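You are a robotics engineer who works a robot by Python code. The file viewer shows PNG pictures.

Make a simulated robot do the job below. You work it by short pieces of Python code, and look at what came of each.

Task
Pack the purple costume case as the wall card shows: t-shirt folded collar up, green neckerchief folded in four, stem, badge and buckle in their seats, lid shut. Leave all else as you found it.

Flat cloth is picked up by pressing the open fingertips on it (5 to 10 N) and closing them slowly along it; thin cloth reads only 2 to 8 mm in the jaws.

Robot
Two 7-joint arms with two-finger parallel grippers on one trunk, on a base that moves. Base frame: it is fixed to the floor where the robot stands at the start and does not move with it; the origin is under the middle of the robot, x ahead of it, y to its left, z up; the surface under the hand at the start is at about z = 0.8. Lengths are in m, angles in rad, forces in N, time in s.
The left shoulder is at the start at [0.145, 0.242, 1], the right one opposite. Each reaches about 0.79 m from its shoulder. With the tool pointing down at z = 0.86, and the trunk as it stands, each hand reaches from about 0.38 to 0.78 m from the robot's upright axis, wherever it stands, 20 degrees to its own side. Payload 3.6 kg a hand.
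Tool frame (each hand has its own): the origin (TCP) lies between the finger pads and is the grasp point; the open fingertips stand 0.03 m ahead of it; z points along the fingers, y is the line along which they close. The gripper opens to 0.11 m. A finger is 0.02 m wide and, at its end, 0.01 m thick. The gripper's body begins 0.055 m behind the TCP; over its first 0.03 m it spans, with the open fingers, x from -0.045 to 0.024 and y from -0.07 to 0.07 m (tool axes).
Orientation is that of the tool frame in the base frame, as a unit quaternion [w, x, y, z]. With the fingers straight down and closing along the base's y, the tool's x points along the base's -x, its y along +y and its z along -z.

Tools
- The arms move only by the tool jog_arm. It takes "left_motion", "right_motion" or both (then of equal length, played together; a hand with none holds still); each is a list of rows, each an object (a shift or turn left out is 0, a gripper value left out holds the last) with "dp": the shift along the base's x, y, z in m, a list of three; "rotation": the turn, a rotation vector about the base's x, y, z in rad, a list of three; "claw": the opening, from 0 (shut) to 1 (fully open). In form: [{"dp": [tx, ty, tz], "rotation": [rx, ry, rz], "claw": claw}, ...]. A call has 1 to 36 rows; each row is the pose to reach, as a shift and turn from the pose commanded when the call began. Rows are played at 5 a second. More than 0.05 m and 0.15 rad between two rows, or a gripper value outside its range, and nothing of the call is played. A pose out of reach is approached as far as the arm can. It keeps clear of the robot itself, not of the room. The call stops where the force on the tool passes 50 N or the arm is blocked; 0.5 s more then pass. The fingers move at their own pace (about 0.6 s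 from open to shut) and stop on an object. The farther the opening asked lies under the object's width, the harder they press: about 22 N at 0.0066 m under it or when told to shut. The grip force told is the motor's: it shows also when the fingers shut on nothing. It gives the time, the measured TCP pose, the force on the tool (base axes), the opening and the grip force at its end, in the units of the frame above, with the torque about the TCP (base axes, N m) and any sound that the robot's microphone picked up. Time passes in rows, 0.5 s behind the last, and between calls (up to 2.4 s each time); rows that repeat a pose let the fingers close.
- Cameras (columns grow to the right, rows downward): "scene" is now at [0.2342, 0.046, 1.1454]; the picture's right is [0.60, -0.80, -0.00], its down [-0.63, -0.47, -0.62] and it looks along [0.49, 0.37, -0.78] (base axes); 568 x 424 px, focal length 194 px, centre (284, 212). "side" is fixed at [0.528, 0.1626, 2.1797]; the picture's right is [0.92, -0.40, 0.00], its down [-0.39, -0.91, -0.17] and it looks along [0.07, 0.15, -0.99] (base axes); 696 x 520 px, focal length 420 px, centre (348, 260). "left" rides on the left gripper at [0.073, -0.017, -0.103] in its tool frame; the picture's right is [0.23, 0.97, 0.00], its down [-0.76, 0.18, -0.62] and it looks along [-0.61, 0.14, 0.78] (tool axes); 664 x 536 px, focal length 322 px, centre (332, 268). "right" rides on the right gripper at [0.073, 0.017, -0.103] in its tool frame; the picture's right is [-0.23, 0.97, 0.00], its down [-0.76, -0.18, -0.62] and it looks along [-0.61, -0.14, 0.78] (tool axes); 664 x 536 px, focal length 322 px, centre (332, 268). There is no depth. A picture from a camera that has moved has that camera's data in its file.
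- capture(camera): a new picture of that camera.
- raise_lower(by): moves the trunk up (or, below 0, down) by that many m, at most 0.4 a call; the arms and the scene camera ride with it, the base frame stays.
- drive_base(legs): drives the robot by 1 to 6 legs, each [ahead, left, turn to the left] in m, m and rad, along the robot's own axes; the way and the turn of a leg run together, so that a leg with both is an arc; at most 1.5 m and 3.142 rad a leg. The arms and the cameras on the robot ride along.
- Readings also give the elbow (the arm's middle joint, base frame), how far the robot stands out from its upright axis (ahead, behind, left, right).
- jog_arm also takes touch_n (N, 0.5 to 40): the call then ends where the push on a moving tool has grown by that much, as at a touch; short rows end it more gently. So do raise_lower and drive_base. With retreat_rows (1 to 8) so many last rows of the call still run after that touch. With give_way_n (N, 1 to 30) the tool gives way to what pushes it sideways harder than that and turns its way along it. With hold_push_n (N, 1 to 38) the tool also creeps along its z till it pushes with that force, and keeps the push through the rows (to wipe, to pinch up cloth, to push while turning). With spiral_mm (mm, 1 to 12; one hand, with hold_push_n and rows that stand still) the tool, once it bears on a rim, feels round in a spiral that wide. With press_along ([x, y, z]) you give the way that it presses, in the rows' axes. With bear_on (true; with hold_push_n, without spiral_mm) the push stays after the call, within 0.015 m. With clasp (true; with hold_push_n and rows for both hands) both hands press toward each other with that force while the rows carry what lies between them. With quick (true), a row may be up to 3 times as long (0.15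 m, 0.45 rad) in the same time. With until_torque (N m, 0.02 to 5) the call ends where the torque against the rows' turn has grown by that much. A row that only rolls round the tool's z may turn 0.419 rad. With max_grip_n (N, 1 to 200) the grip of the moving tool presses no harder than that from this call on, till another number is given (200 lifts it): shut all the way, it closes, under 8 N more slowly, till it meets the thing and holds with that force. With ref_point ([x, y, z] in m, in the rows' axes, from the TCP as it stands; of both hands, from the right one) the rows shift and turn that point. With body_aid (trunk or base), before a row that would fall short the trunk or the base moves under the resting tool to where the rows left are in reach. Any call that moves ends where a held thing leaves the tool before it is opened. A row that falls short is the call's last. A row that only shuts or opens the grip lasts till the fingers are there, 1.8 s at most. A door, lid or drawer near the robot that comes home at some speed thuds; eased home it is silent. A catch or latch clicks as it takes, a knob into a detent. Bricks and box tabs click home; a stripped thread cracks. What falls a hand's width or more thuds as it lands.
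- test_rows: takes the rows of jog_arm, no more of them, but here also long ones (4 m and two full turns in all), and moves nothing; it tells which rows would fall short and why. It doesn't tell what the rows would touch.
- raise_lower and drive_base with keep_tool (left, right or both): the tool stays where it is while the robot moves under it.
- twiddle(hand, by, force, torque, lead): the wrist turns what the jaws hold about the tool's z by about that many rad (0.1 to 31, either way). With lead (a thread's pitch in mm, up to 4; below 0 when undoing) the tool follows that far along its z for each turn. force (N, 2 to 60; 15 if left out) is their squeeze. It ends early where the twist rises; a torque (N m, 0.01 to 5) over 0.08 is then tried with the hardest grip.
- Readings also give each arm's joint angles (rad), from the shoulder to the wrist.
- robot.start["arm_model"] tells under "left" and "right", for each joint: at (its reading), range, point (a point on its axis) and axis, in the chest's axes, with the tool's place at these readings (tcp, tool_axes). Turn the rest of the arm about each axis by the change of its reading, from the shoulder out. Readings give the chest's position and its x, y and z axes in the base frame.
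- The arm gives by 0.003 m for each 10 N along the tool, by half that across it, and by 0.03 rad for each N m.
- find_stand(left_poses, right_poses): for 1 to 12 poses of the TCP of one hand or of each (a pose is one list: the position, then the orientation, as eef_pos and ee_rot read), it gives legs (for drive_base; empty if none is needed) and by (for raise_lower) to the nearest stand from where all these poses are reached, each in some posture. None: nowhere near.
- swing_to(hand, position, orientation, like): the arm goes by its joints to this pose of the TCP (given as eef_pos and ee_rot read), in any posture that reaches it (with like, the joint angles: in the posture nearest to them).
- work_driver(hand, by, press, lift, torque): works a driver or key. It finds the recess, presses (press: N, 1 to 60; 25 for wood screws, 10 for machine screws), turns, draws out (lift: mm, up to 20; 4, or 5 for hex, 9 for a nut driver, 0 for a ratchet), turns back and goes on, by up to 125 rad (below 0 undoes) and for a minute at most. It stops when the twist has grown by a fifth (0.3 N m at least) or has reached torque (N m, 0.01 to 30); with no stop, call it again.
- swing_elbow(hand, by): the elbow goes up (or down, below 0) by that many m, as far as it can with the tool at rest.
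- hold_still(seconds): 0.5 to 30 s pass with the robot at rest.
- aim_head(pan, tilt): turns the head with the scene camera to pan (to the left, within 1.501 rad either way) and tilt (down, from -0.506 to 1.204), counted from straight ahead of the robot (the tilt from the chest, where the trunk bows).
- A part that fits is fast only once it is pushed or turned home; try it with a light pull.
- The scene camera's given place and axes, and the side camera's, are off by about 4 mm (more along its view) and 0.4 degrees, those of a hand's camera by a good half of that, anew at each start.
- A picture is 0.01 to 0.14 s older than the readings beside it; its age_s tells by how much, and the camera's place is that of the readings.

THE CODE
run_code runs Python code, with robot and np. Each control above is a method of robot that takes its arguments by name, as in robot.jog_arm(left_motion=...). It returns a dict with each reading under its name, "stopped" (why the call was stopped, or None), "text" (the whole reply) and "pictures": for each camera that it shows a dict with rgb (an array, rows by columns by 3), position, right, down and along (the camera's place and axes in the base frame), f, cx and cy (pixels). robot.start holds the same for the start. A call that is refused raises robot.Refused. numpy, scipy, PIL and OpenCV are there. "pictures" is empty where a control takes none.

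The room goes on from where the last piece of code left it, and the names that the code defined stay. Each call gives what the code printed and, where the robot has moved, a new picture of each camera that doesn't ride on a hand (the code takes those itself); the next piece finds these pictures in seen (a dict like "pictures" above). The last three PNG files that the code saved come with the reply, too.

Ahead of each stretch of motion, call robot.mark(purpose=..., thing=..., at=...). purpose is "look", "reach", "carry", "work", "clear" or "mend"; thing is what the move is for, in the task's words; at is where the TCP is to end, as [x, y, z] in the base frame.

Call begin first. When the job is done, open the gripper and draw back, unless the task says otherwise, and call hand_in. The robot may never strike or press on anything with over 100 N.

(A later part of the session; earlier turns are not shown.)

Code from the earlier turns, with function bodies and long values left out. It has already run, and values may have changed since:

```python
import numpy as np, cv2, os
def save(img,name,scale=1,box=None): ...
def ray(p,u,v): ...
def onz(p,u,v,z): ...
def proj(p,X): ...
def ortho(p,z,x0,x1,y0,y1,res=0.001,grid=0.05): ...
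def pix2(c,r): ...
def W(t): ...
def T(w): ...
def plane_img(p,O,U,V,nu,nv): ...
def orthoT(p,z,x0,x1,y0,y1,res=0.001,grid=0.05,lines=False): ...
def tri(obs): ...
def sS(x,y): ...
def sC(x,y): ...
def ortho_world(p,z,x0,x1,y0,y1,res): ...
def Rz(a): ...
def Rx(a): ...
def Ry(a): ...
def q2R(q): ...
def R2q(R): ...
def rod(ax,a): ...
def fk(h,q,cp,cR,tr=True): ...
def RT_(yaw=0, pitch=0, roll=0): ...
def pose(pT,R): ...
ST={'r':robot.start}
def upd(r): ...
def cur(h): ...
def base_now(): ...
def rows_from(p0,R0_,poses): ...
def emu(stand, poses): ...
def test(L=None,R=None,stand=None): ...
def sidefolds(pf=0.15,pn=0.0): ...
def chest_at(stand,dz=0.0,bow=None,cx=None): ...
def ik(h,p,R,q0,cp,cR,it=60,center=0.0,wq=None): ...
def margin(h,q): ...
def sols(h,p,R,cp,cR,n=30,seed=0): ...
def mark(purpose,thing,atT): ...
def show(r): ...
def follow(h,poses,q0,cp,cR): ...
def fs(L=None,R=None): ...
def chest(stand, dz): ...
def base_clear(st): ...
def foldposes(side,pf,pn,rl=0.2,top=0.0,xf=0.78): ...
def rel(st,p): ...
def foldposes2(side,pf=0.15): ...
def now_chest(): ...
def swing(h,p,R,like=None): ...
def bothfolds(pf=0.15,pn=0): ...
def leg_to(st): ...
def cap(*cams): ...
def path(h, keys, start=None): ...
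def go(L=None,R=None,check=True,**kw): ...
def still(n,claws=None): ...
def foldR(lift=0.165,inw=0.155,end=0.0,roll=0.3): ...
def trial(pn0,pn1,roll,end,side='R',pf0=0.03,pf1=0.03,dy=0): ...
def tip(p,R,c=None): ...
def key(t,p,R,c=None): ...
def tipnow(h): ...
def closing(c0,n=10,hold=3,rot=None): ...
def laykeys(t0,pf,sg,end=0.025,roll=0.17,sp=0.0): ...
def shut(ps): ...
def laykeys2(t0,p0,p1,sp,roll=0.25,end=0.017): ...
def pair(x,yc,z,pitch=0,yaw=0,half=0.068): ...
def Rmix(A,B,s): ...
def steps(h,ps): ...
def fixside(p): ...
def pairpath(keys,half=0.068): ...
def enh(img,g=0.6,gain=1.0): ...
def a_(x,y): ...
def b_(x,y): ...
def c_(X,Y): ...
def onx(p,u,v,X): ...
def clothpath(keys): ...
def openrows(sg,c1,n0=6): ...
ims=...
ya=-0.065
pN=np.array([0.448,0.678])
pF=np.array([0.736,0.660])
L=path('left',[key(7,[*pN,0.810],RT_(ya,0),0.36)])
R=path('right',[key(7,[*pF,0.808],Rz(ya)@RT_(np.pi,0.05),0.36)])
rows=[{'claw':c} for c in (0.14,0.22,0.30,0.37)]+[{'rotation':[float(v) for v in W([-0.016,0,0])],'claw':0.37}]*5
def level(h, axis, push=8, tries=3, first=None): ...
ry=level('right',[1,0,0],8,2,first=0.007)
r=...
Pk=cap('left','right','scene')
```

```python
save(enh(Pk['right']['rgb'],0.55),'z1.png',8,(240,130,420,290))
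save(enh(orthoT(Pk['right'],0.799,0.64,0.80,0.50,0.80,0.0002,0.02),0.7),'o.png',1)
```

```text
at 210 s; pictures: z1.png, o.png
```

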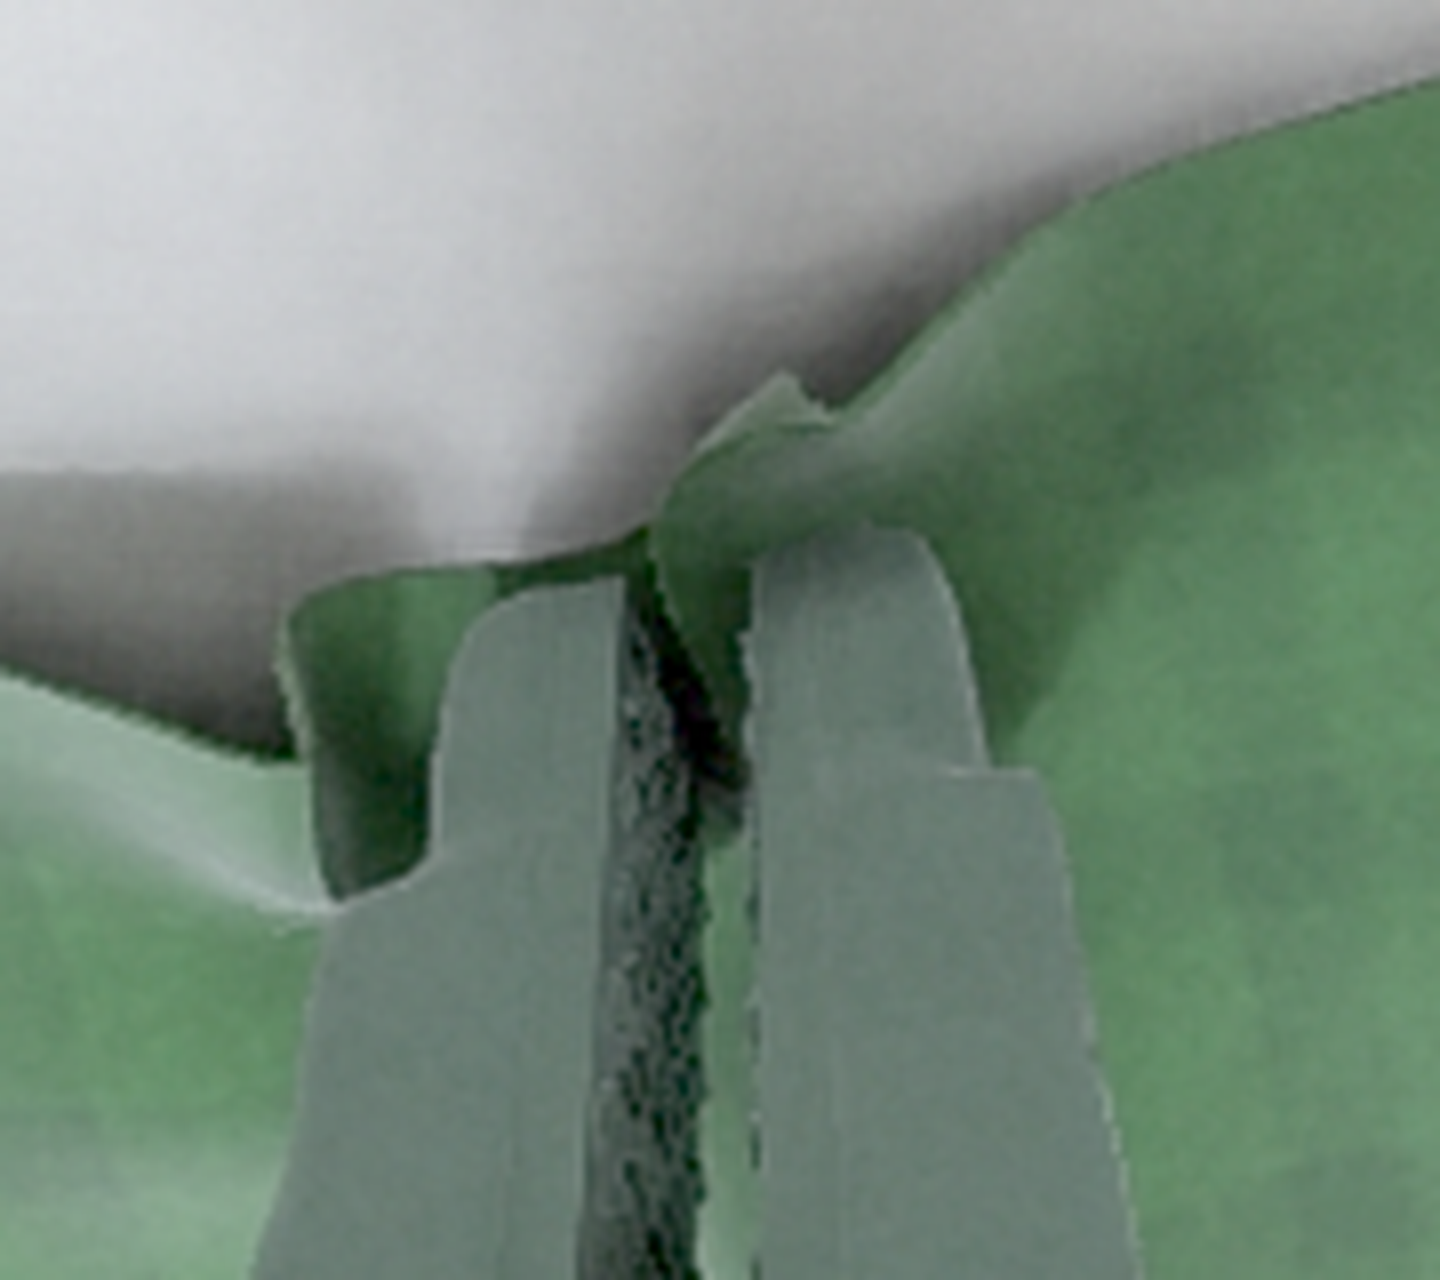

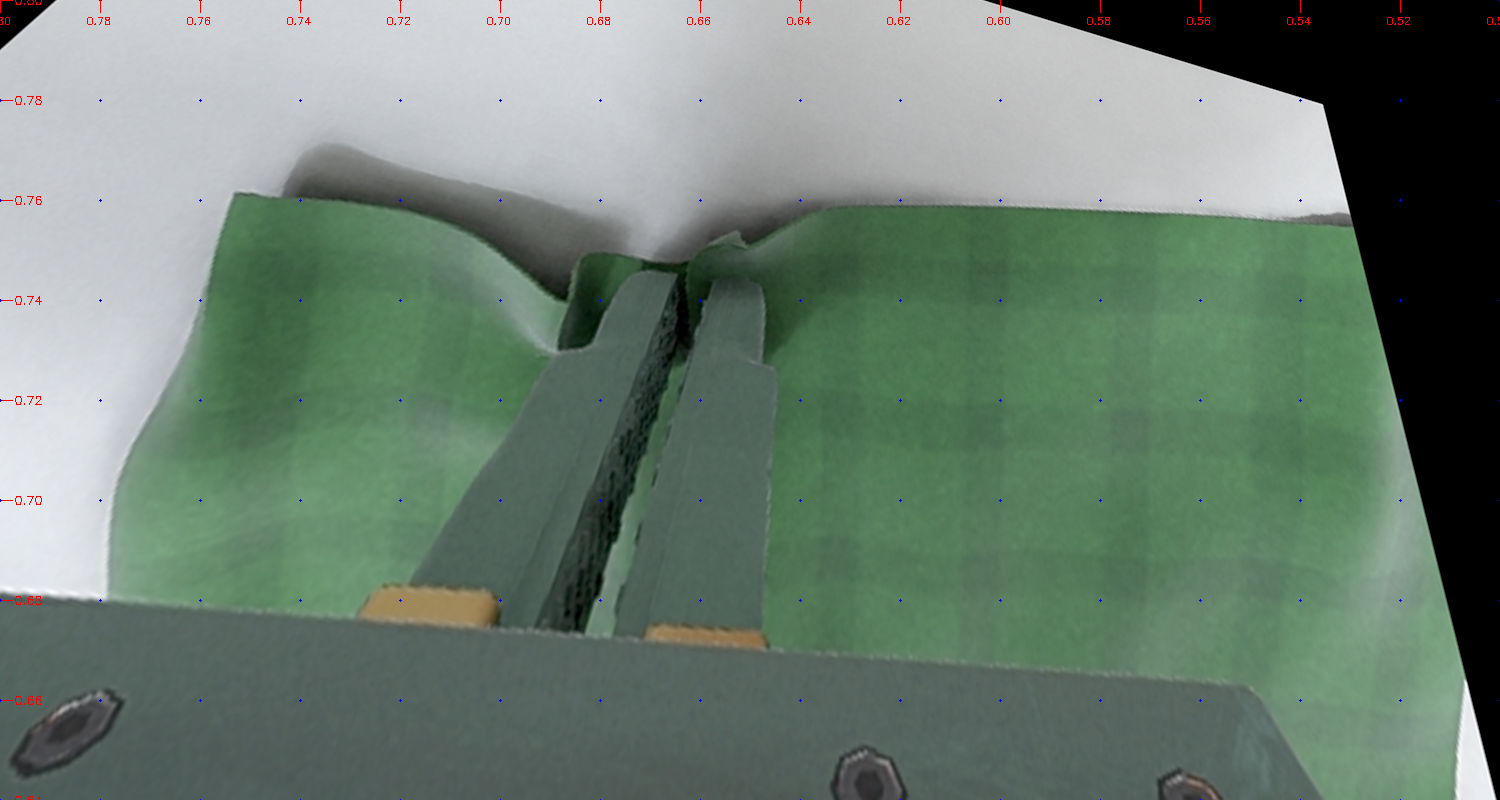

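```python
mark('mend','neckerchief',cur('right')[0])
r=show(robot.jog_arm(right_motion=[{'claw':c} for c in (0.14,0.22,0.30,0.37,0.40)],hold_push_n=6))
b=tipnow('right')
Rn=Rx(-0.009)@RT_(np.pi+ya,0)
R=path('right',[key(3,b+[-0.001,0,0.009],cur('right')[1],0.40),key(6,[0.729,0.659,0.807],Rn,0.58),key(8,[0.729,0.659,0.803],Rn,0.58)])
r=go(R=R)
r=show(robot.jog_arm(right_motion=still(6),hold_push_n=8)); print(tipnow('right'),T(r['right_torque']))
Pk=cap('right'); save(enh(orthoT(Pk['right'],0.799,0.64,0.80,0.50,0.80,0.0002,0.02),0.7),'o.png',1)
```

```text
t 216.3 stopped None
left [0.448 0.678 0.832] F [-1.5  0.4  9.1] w 0.002 g 21.9 q [ 1.67  0.33 -1.82  2.1   1.83 -1.65  1.74] elb [0.347 0.943 1.083]
right [0.734 0.661 0.828] F [0.1 0.9 5.1] w 0.0434 g 0.1 q [ 1.35  0.28 -1.18  1.2   1.72 -2.03 -1.09] elb [0.626 0.391 1.007]
t 218.7 stopped None
left [0.448 0.678 0.832] F [-2.   0.7  9.3] w 0.002 g 22.4 q [ 1.67  0.33 -1.82  2.1   1.83 -1.65  1.74] elb [0.347 0.943 1.084]
right [0.729 0.658 0.83 ] F [0.9 0.  0.6] w 0.0638 g 0.0 q [ 1.35  0.29 -1.17  1.2   1.78 -2.06 -1.09] elb [0.627 0.389 1.008]
["right joints allow a turn about the tool's z of: [4.189, -1.92]"]
t 220.1 stopped None
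left [0.447 0.678 0.832] F [-1.3  1.1  9. ] w 0.002 g 22.0 q [ 1.67  0.33 -1.82  2.1   1.83 -1.65  1.74] elb [0.347 0.943 1.083]
right [0.73  0.658 0.828] F [-0.  -1.7  7.6] w 0.0638 g 0.4 q [ 1.35  0.28 -1.17  1.19  1.77 -2.05 -1.1 ] elb [0.626 0.39  1.006]
[0.73  0.658 0.798] [-0.13   0.085 -0.01 ]
at 220 s; pictures: scene, side, o.png
```

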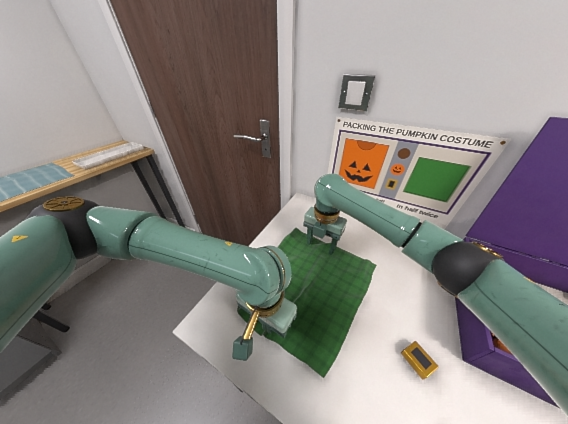

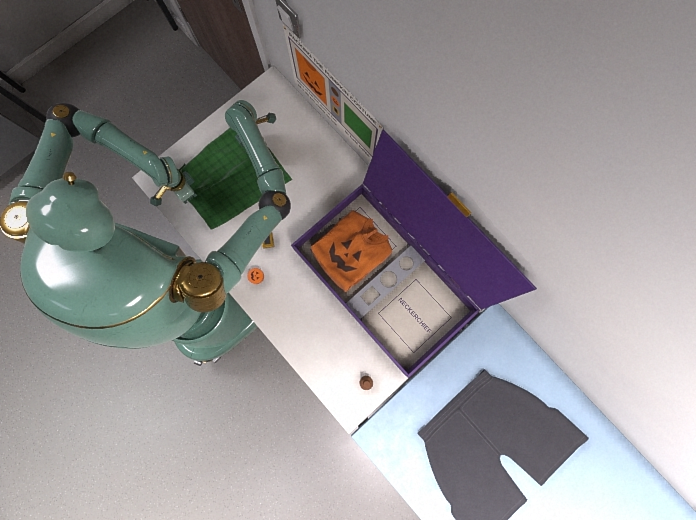

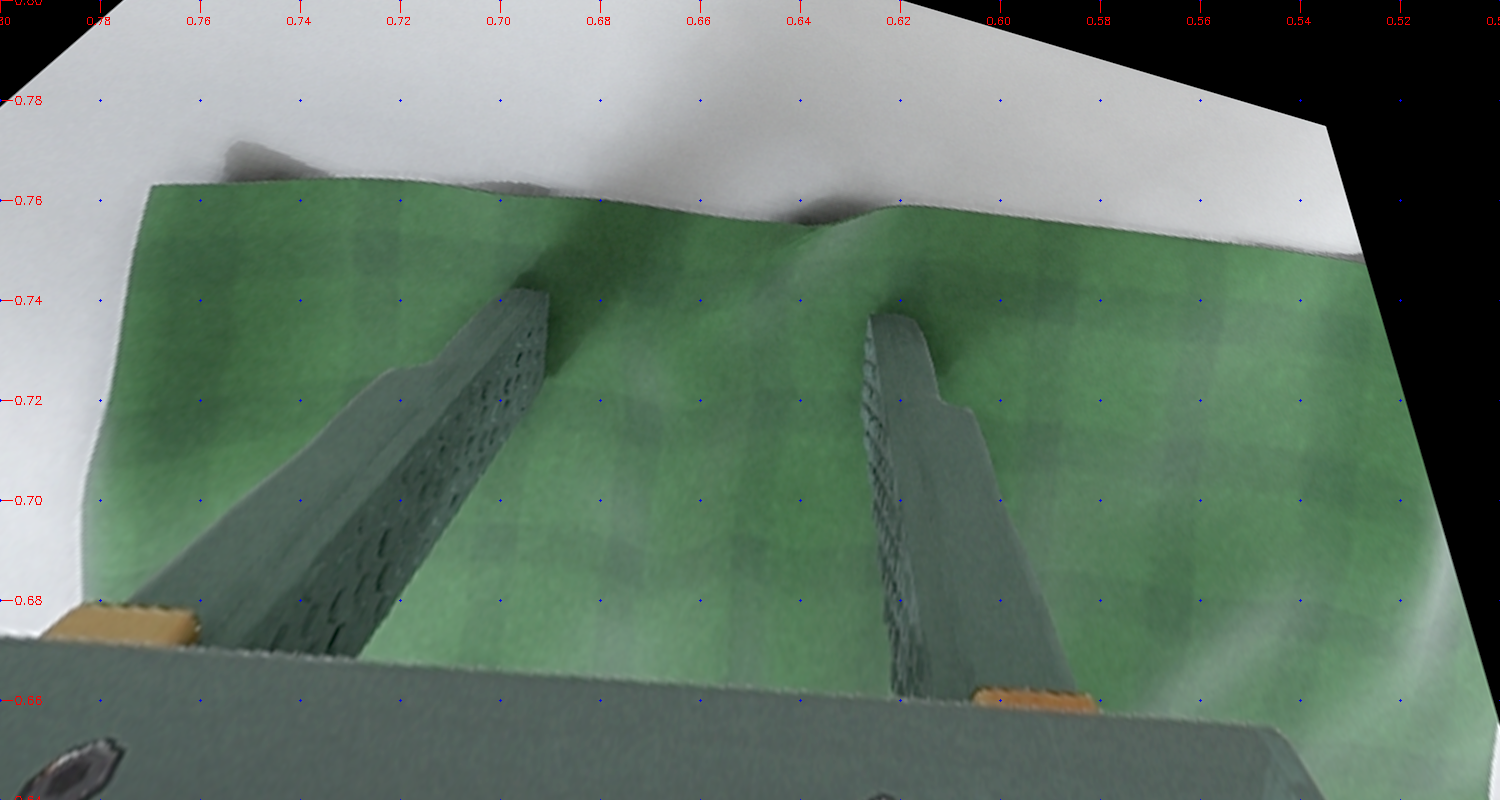

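```python
mark('work','neckerchief',cur('right')[0])
r=show(robot.jog_arm(right_motion=closing(0.58,10,1,rot=[-0.002,0,0])[1:],hold_push_n=7))
Pk=cap('left','right','scene'); save(enh(Pk['right']['rgb'],0.55),'z1.png',5,(180,100,480,320))
save(enh(Pk['scene']['rgb'],0.7),'z3.png',6,(200,190,400,400))
```

```text
t 224.3 stopped None
left [0.448 0.678 0.832] F [-1.4  0.3  8.9] w 0.002 g 22.2 q [ 1.67  0.33 -1.82  2.1   1.83 -1.65  1.74] elb [0.347 0.943 1.083]
right [0.73  0.659 0.828] F [0.8 0.5 6.7] w 0.0022 g 21.0 q [ 1.35  0.28 -1.16  1.19  1.77 -2.05 -1.1 ] elb [0.627 0.389 1.006]
at 224 s; pictures: scene, side, z1.png, z3.png
```

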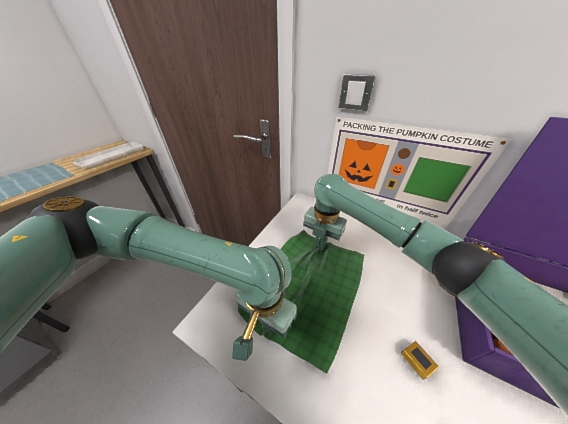

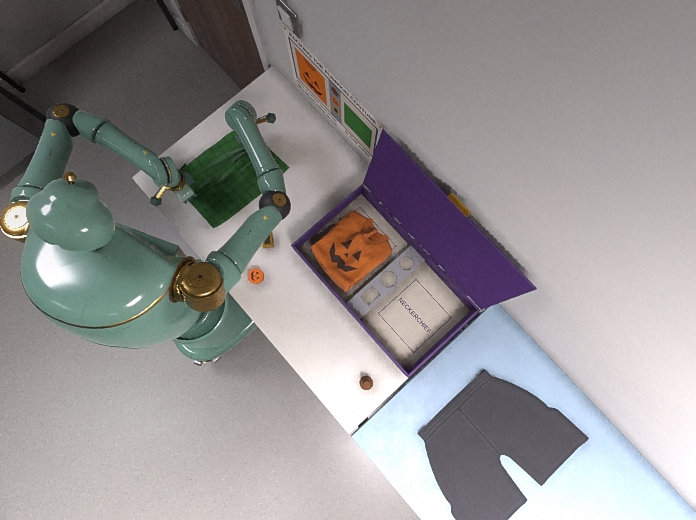

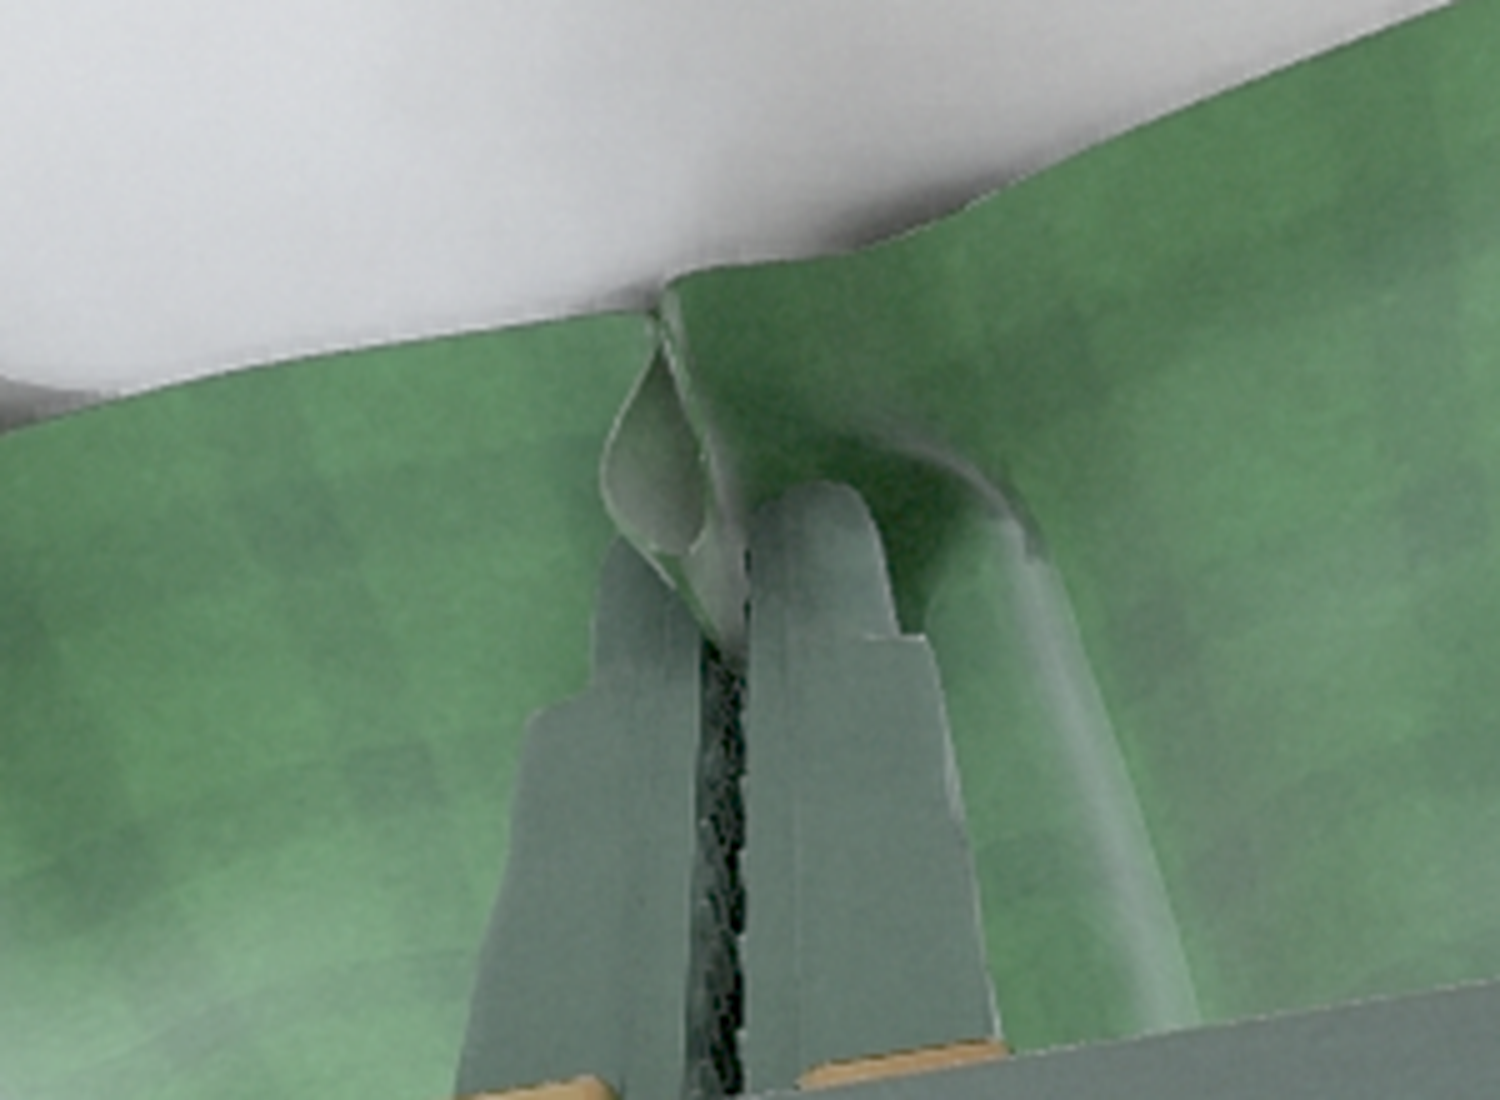

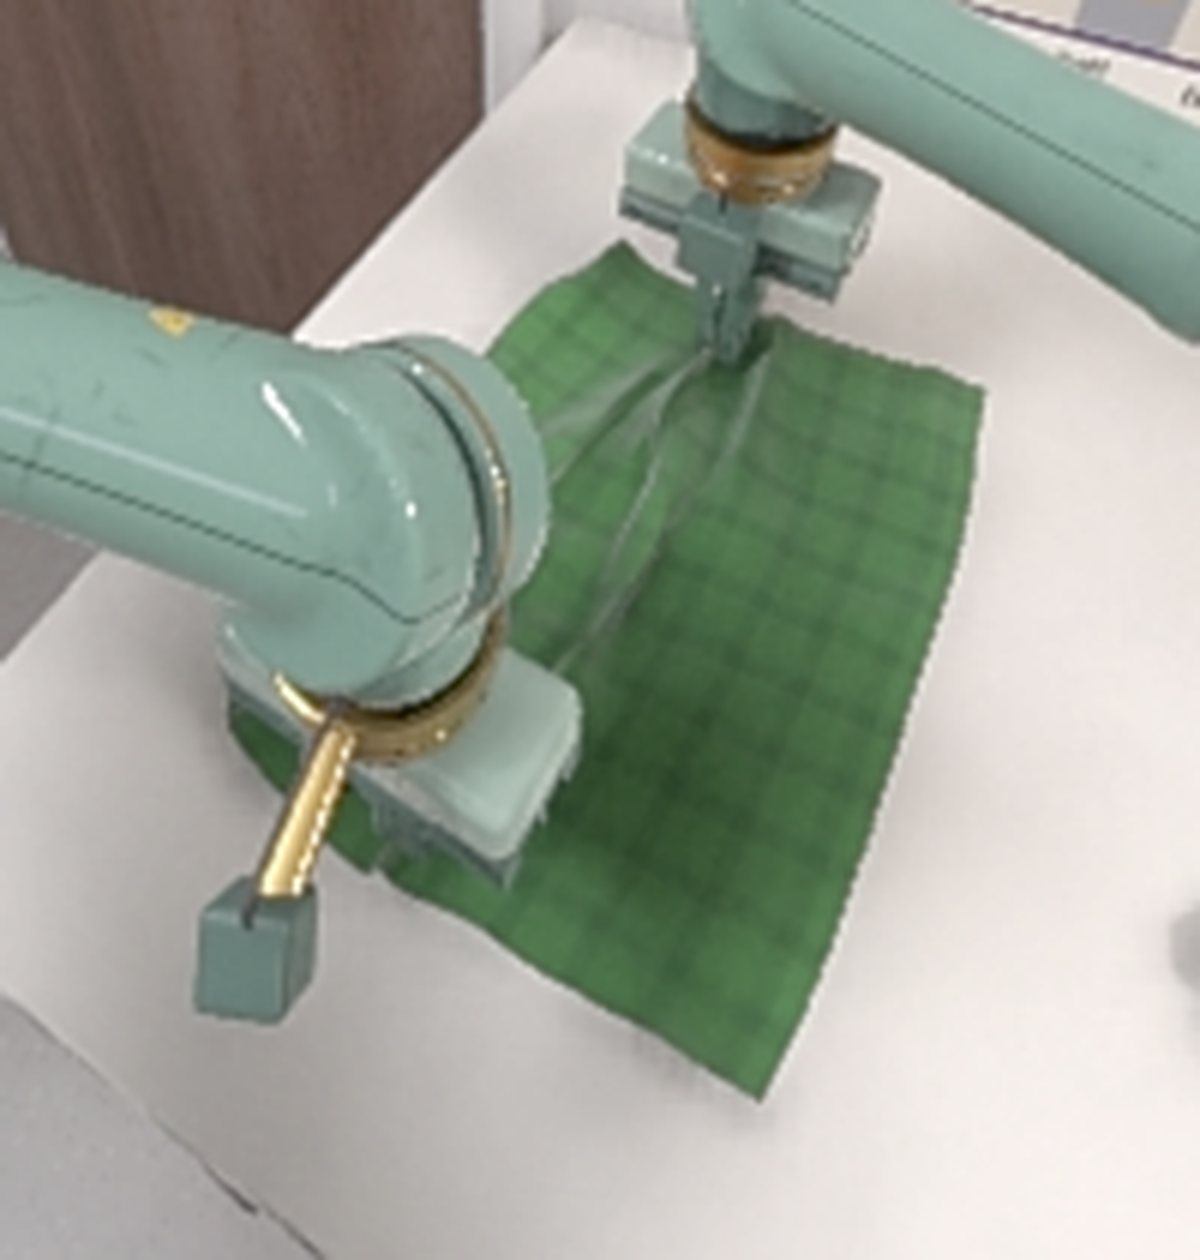

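```python
tN=tipnow('left');tF=tipnow('right')
L=shut(path('left',[key(3,tN+[-0.001,0,0.014],RT_(ya)),key(10,[0.445,0.67,0.915],RT_(ya*0.7)),key(15,[0.446,0.63,0.972],RT_(ya*0.3)),key(21,[0.447,0.575,0.978],RT_(0))]))
R=shut(path('right',[key(3,tF+[0.001,0,0.008],RT_(np.pi+ya)),key(10,[0.731,0.657,0.902],RT_(np.pi+ya*0.7)),key(15,[0.732,0.625,0.958],RT_(np.pi+ya*0.3)),key(21,[0.733,0.575,0.964],RT_(np.pi))]))
mark('work','neckerchief',R[-1][0]); r=go(L,R)
Pk=cap('left','right','scene','side'); save(enh(np.hstack([Pk['left']['rgb'],Pk['right']['rgb']]),0.6),'lr.png',1.4)
save(enh(Pk['scene']['rgb'],0.7),'z3.png',5,(220,150,440,400)); save(enh(Pk['side']['rgb'],0.7),'z.png',7,(150,110,310,260))
```

```text
t 229.0 stopped None
left [0.447 0.576 1.006] F [-0.2 -0.   0.1] w 0.002 g 22.4 q [ 2.15  0.03 -1.6   2.01  2.41 -1.69  1.96] elb [0.384 0.854 1.235]
right [0.733 0.575 0.991] F [0.5 0.  0.2] w 0.0022 g 21.3 q [ 1.68  0.59 -1.23  1.53  2.36 -2.36 -0.85] elb [0.66  0.306 1.104]
["left joints allow a turn about the tool's z of: [5.76, -1.745]", "right joints allow a turn about the tool's z of: [4.538, -2.443]"]
at 229 s; pictures: scene, side, lr.png, z3.png, z.png
```

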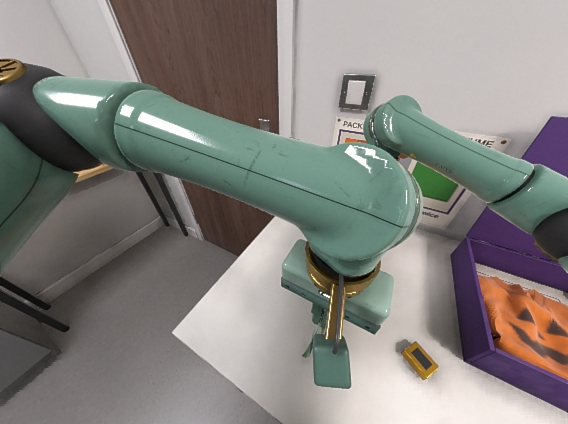

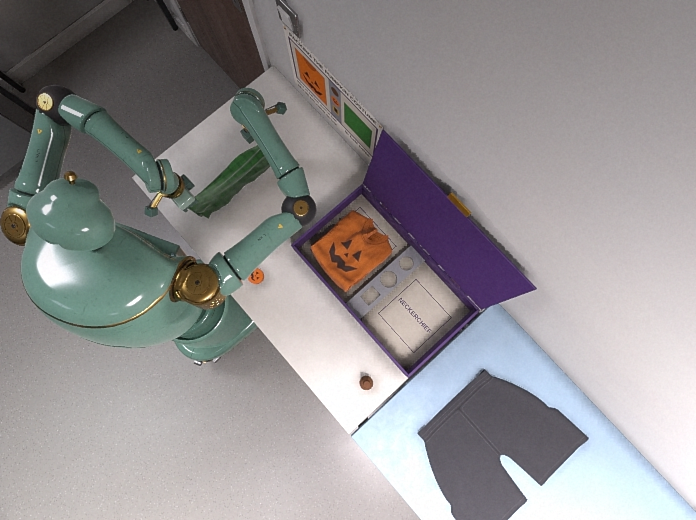

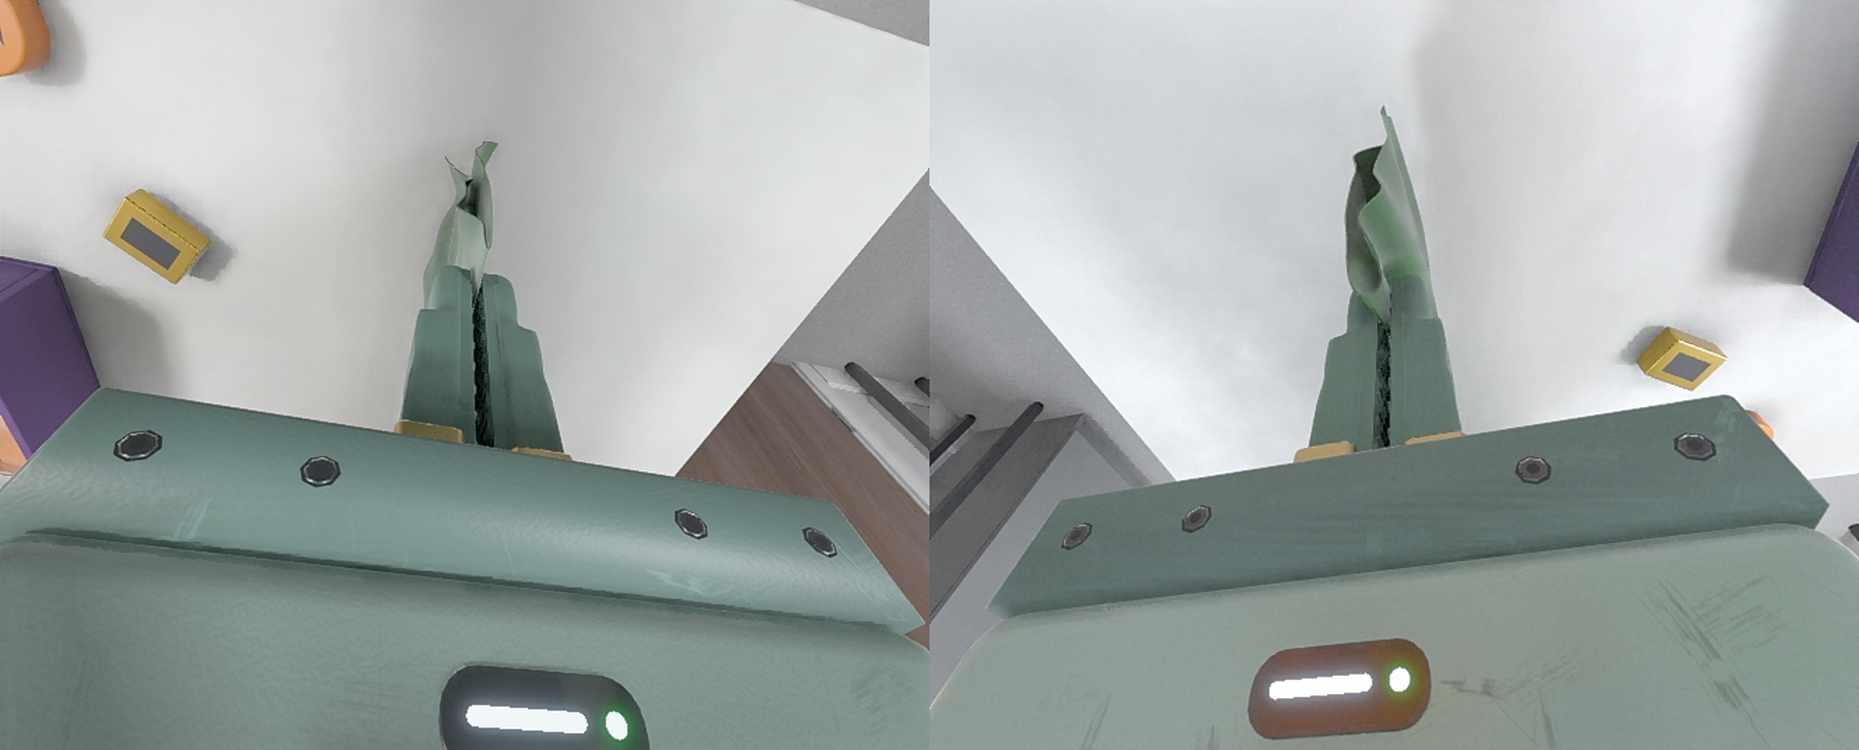

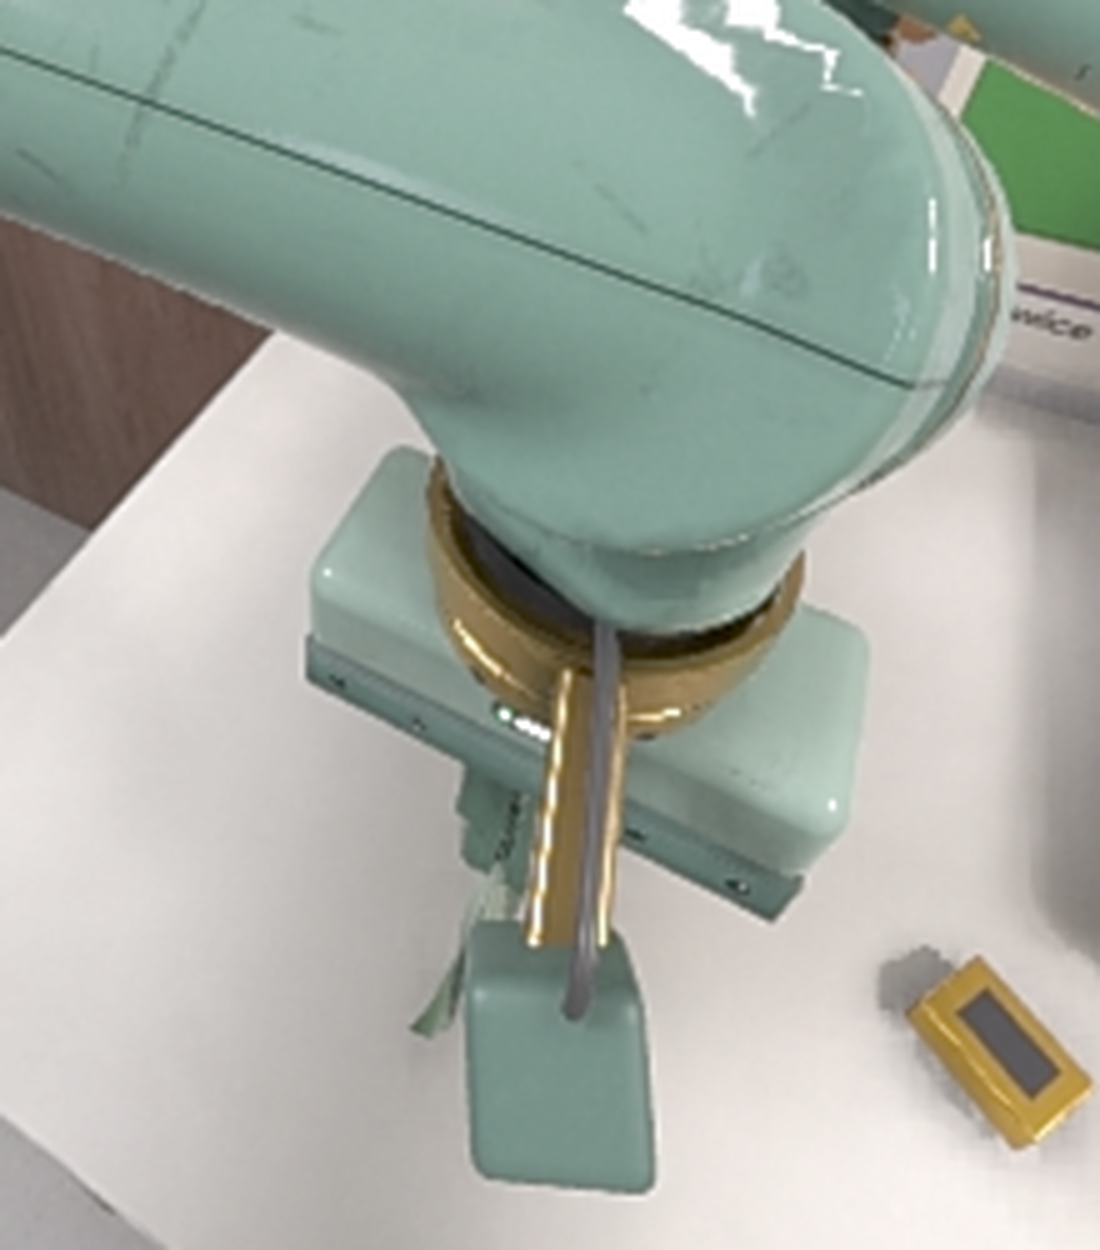

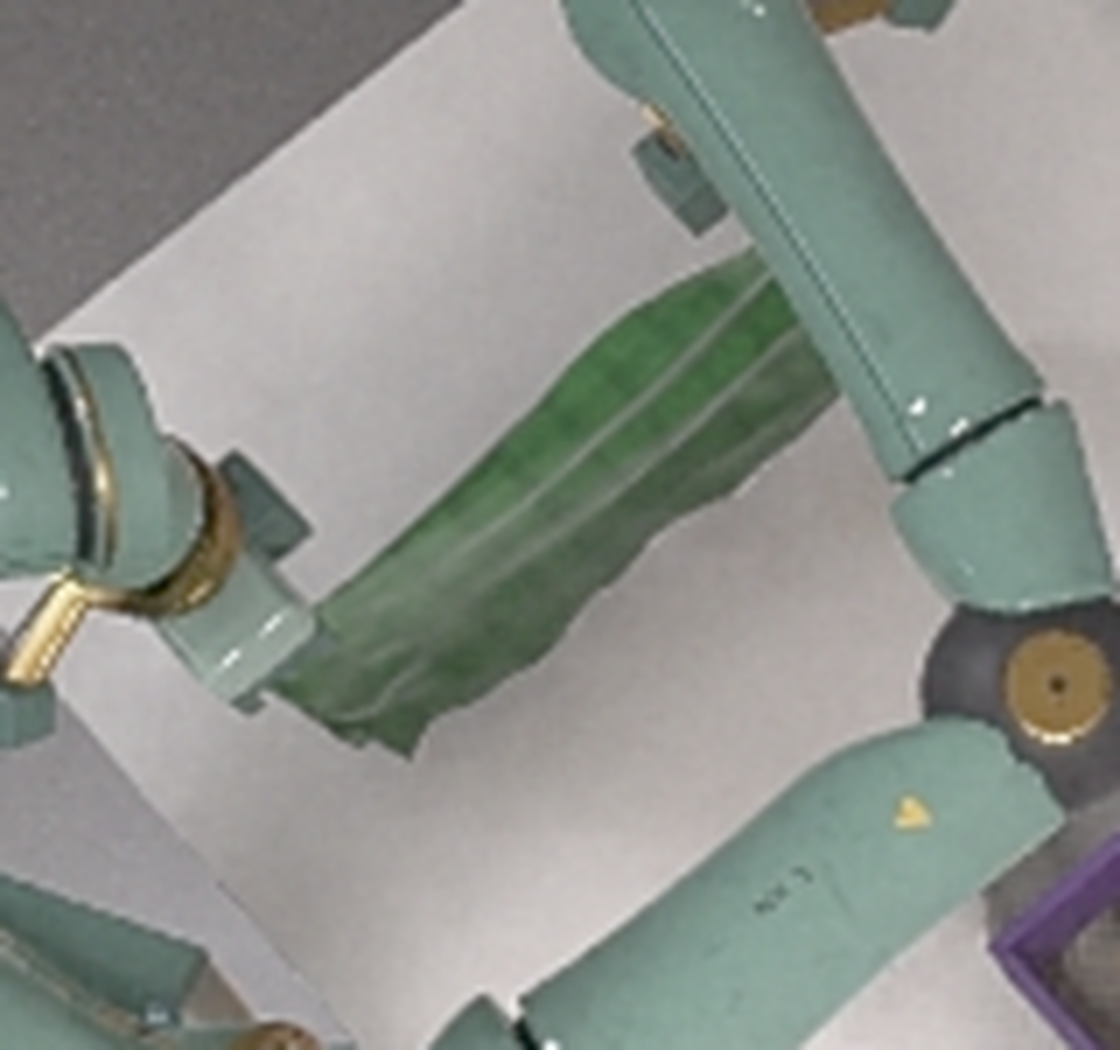

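```python
save(np.hstack([enh(Pk['left']['rgb'],0.7)[70:240,280:400],enh(Pk['right']['rgb'],0.7)[60:230,270:390]]),'z1.png',7)
def ony(p,u,v,Y):
    d=T(ray(p,u,v));o=T(p['position']); return o+(Y-o[1])/d[1]*d
print(T(Pk['left']['position']),T(Pk['right']['position']))
```

```text
[0.374 0.558 1.108] [0.807 0.558 1.093]
at 229 s; pictures: z1.png
```

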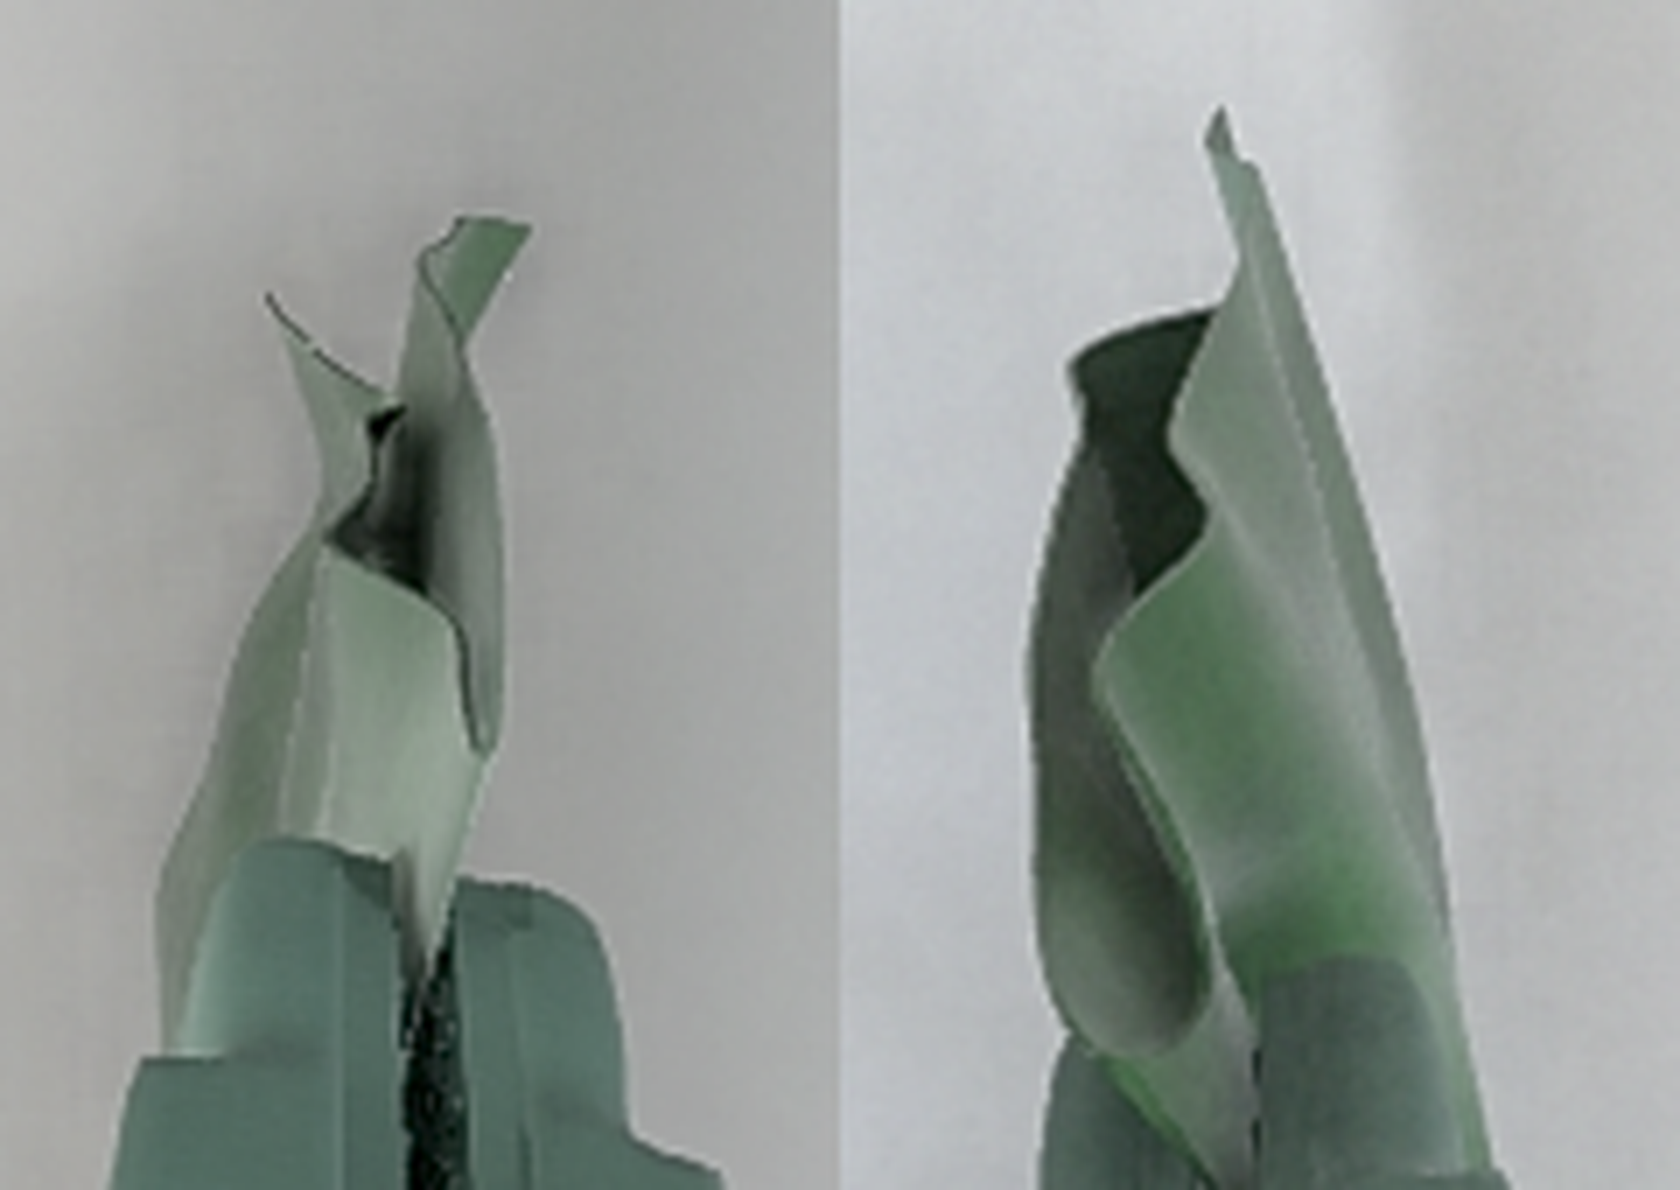

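```python
def lay(h,x,yaw,dz,dy_end,pt):
    ks=[]
    for t,y,z,roll in [(4,0.585,0.95,-0.1),(7,0.615,0.935,-0.2),(14,0.685,0.868,-0.3),(18,0.725,0.83,-0.35),(21,0.74+dy_end,0.813,-0.38)]:
        zz=z+dz*(1 if z>0.85 else 0.4)
        ks.append(key(t,[x,y+(dy_end*0.5 if 0.82<z<0.9 else 0),zz],RT_(yaw,pt,roll)))
    return shut(path(h,ks))
for pt in (0,0.08,0.15):
    L=lay('left',0.446,0,0,0,0);R=lay('right',0.734,np.pi,-0.013,-0.01,pt)
    t=test(L,R)['text'];print(pt,t)
    if 'every row' in t: break
```

```text
0 right hand would fall short: row 16, 17, 18, 19, 20, 21 (row 16: the arm is stretched; short by 0.006 m and 0.0 rad; the last pose is in reach with the trunk moved by -0.2 m; with body_aid the robot looks for a place from which the rows are in reach)
0.08 right hand would fall short: row 17, 18, 19, 20, 21 (row 17: the arm is stretched; short by 0.007 m and 0.0 rad; the last pose is in reach with the trunk moved by -0.2 m; with body_aid the robot looks for a place from which the rows are in reach)
0.15 right hand would fall short: row 18, 19, 20, 21 (row 18: the arm is stretched; short by 0.007 m and 0.0 rad; the last pose is in reach with the trunk moved by -0.15 m; with body_aid the robot looks for a place from which the rows are in reach)
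at 230 s; pictures: scene, side
```

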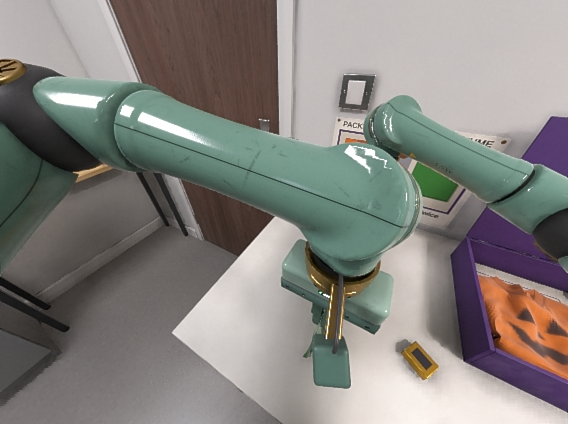

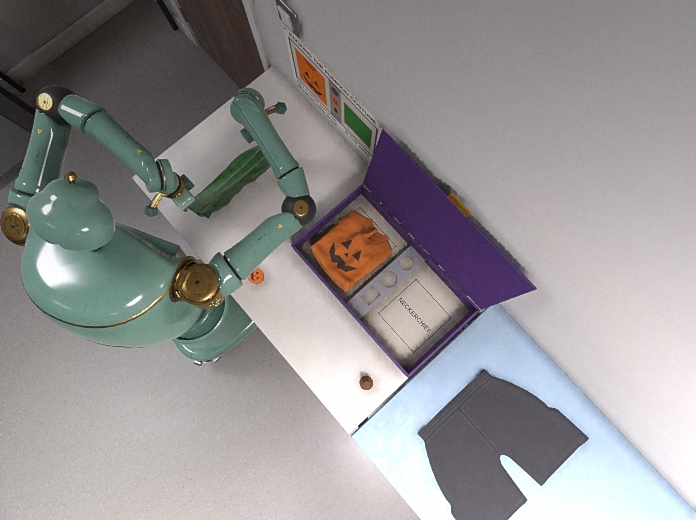

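```python
def lay2(cx,cy,yaw,rollF,pt):
    u=np.array([np.cos(yaw),np.sin(yaw),0]);v=np.array([-np.sin(yaw),np.cos(yaw),0]);out=[]
    for h,s_,yw,dz,dy,rl,p in (('left',-0.144,yaw,0,0,0.38,0),('right',0.144,np.pi+yaw,-0.013,-0.011,rollF,pt)):
        ks=[]
        for t,y,z,f in [(6,0.0,0.958,0.1),(8,0.012,0.946,0.3),(11,0.042,0.932,0.55),(18,0.11,0.868,0.8),(22,0.15+dy*0.6,0.83,0.95),(25,0.165+dy,0.813,1)]:
            P=np.array([cx,cy,0])+s_*u+y*v; P[2]=z+dz*(1 if z>0.85 else 0.4)
            ks.append(key(t,P,Rz(yaw)@RT_(yw-yaw,p*f,-rl*f)))
        out.append(shut(path(h,ks)))
    return out
for a in [(0.565,0.555,-0.06,0.33,0.05),(0.56,0.55,-0.1,0.3,0.08),(0.555,0.55,-0.14,0.28,0.1),(0.555,0.545,-0.14,0.22,0.12)]:
    L,R=lay2(*a); t=test(L,R)['text'];print(a,t)
    if 'every row' in t: break
else: raise SystemExit
LAY=a
mark('work','neckerchief',R[-1][0]); r=go(L,R)
Pk=cap('left','right','scene','side'); save(enh(np.hstack([Pk['left']['rgb'],Pk['right']['rgb']]),0.6),'lr.png',1.4)
ims=[enh(orthoT(Pk[c] if c!='side' else fixside(Pk[c]),0.802,0.36,0.76,0.48,0.80,0.0005,0.02),0.7) for c in ('scene','side')]
save(np.hstack(ims),'o.png',1.2)
```

```text
(0.565, 0.555, -0.06, 0.33, 0.05) left hand would fall short: row 4, 5, 6, 7, 8, 9 (row 4: the arm would meet the robot's body; short by 0.004 m and 0.017 rad; another posture of the arm reaches the last pose; with body_aid the robot looks for a place from which the rows are in reach)
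(0.56, 0.55, -0.1, 0.3, 0.08) left hand would fall short: row 4, 5, 6, 7, 8, 9 (row 4: the arm would meet the robot's body; short by 0.007 m and 0.017 rad; another posture of the arm reaches the last pose; with body_aid the robot looks for a place from which the rows are in reach)
(0.555, 0.55, -0.14, 0.28, 0.1) left hand would fall short: row 4, 5, 6, 7, 8, 9 (row 4: the arm would meet the robot's body; short by 0.007 m and 0.035 rad; another posture of the arm reaches the last pose; with body_aid the robot looks for a place from which the rows are in reach)
(0.555, 0.545, -0.14, 0.22, 0.12) left hand would fall short: row 4, 5, 6, 7, 8, 9 (row 4: the arm would meet the robot's body; short by 0.008 m and 0.035 rad; another posture of the arm reaches the last pose; with body_aid the robot looks for a place from which the rows are in reach)
Traceback (most recent call last):
  File "code73", line 14, in <module>
    else: raise SystemExit
          ^^^^^^^^^^^^^^^^
SystemExit
at 230 s; pictures: scene, side
```

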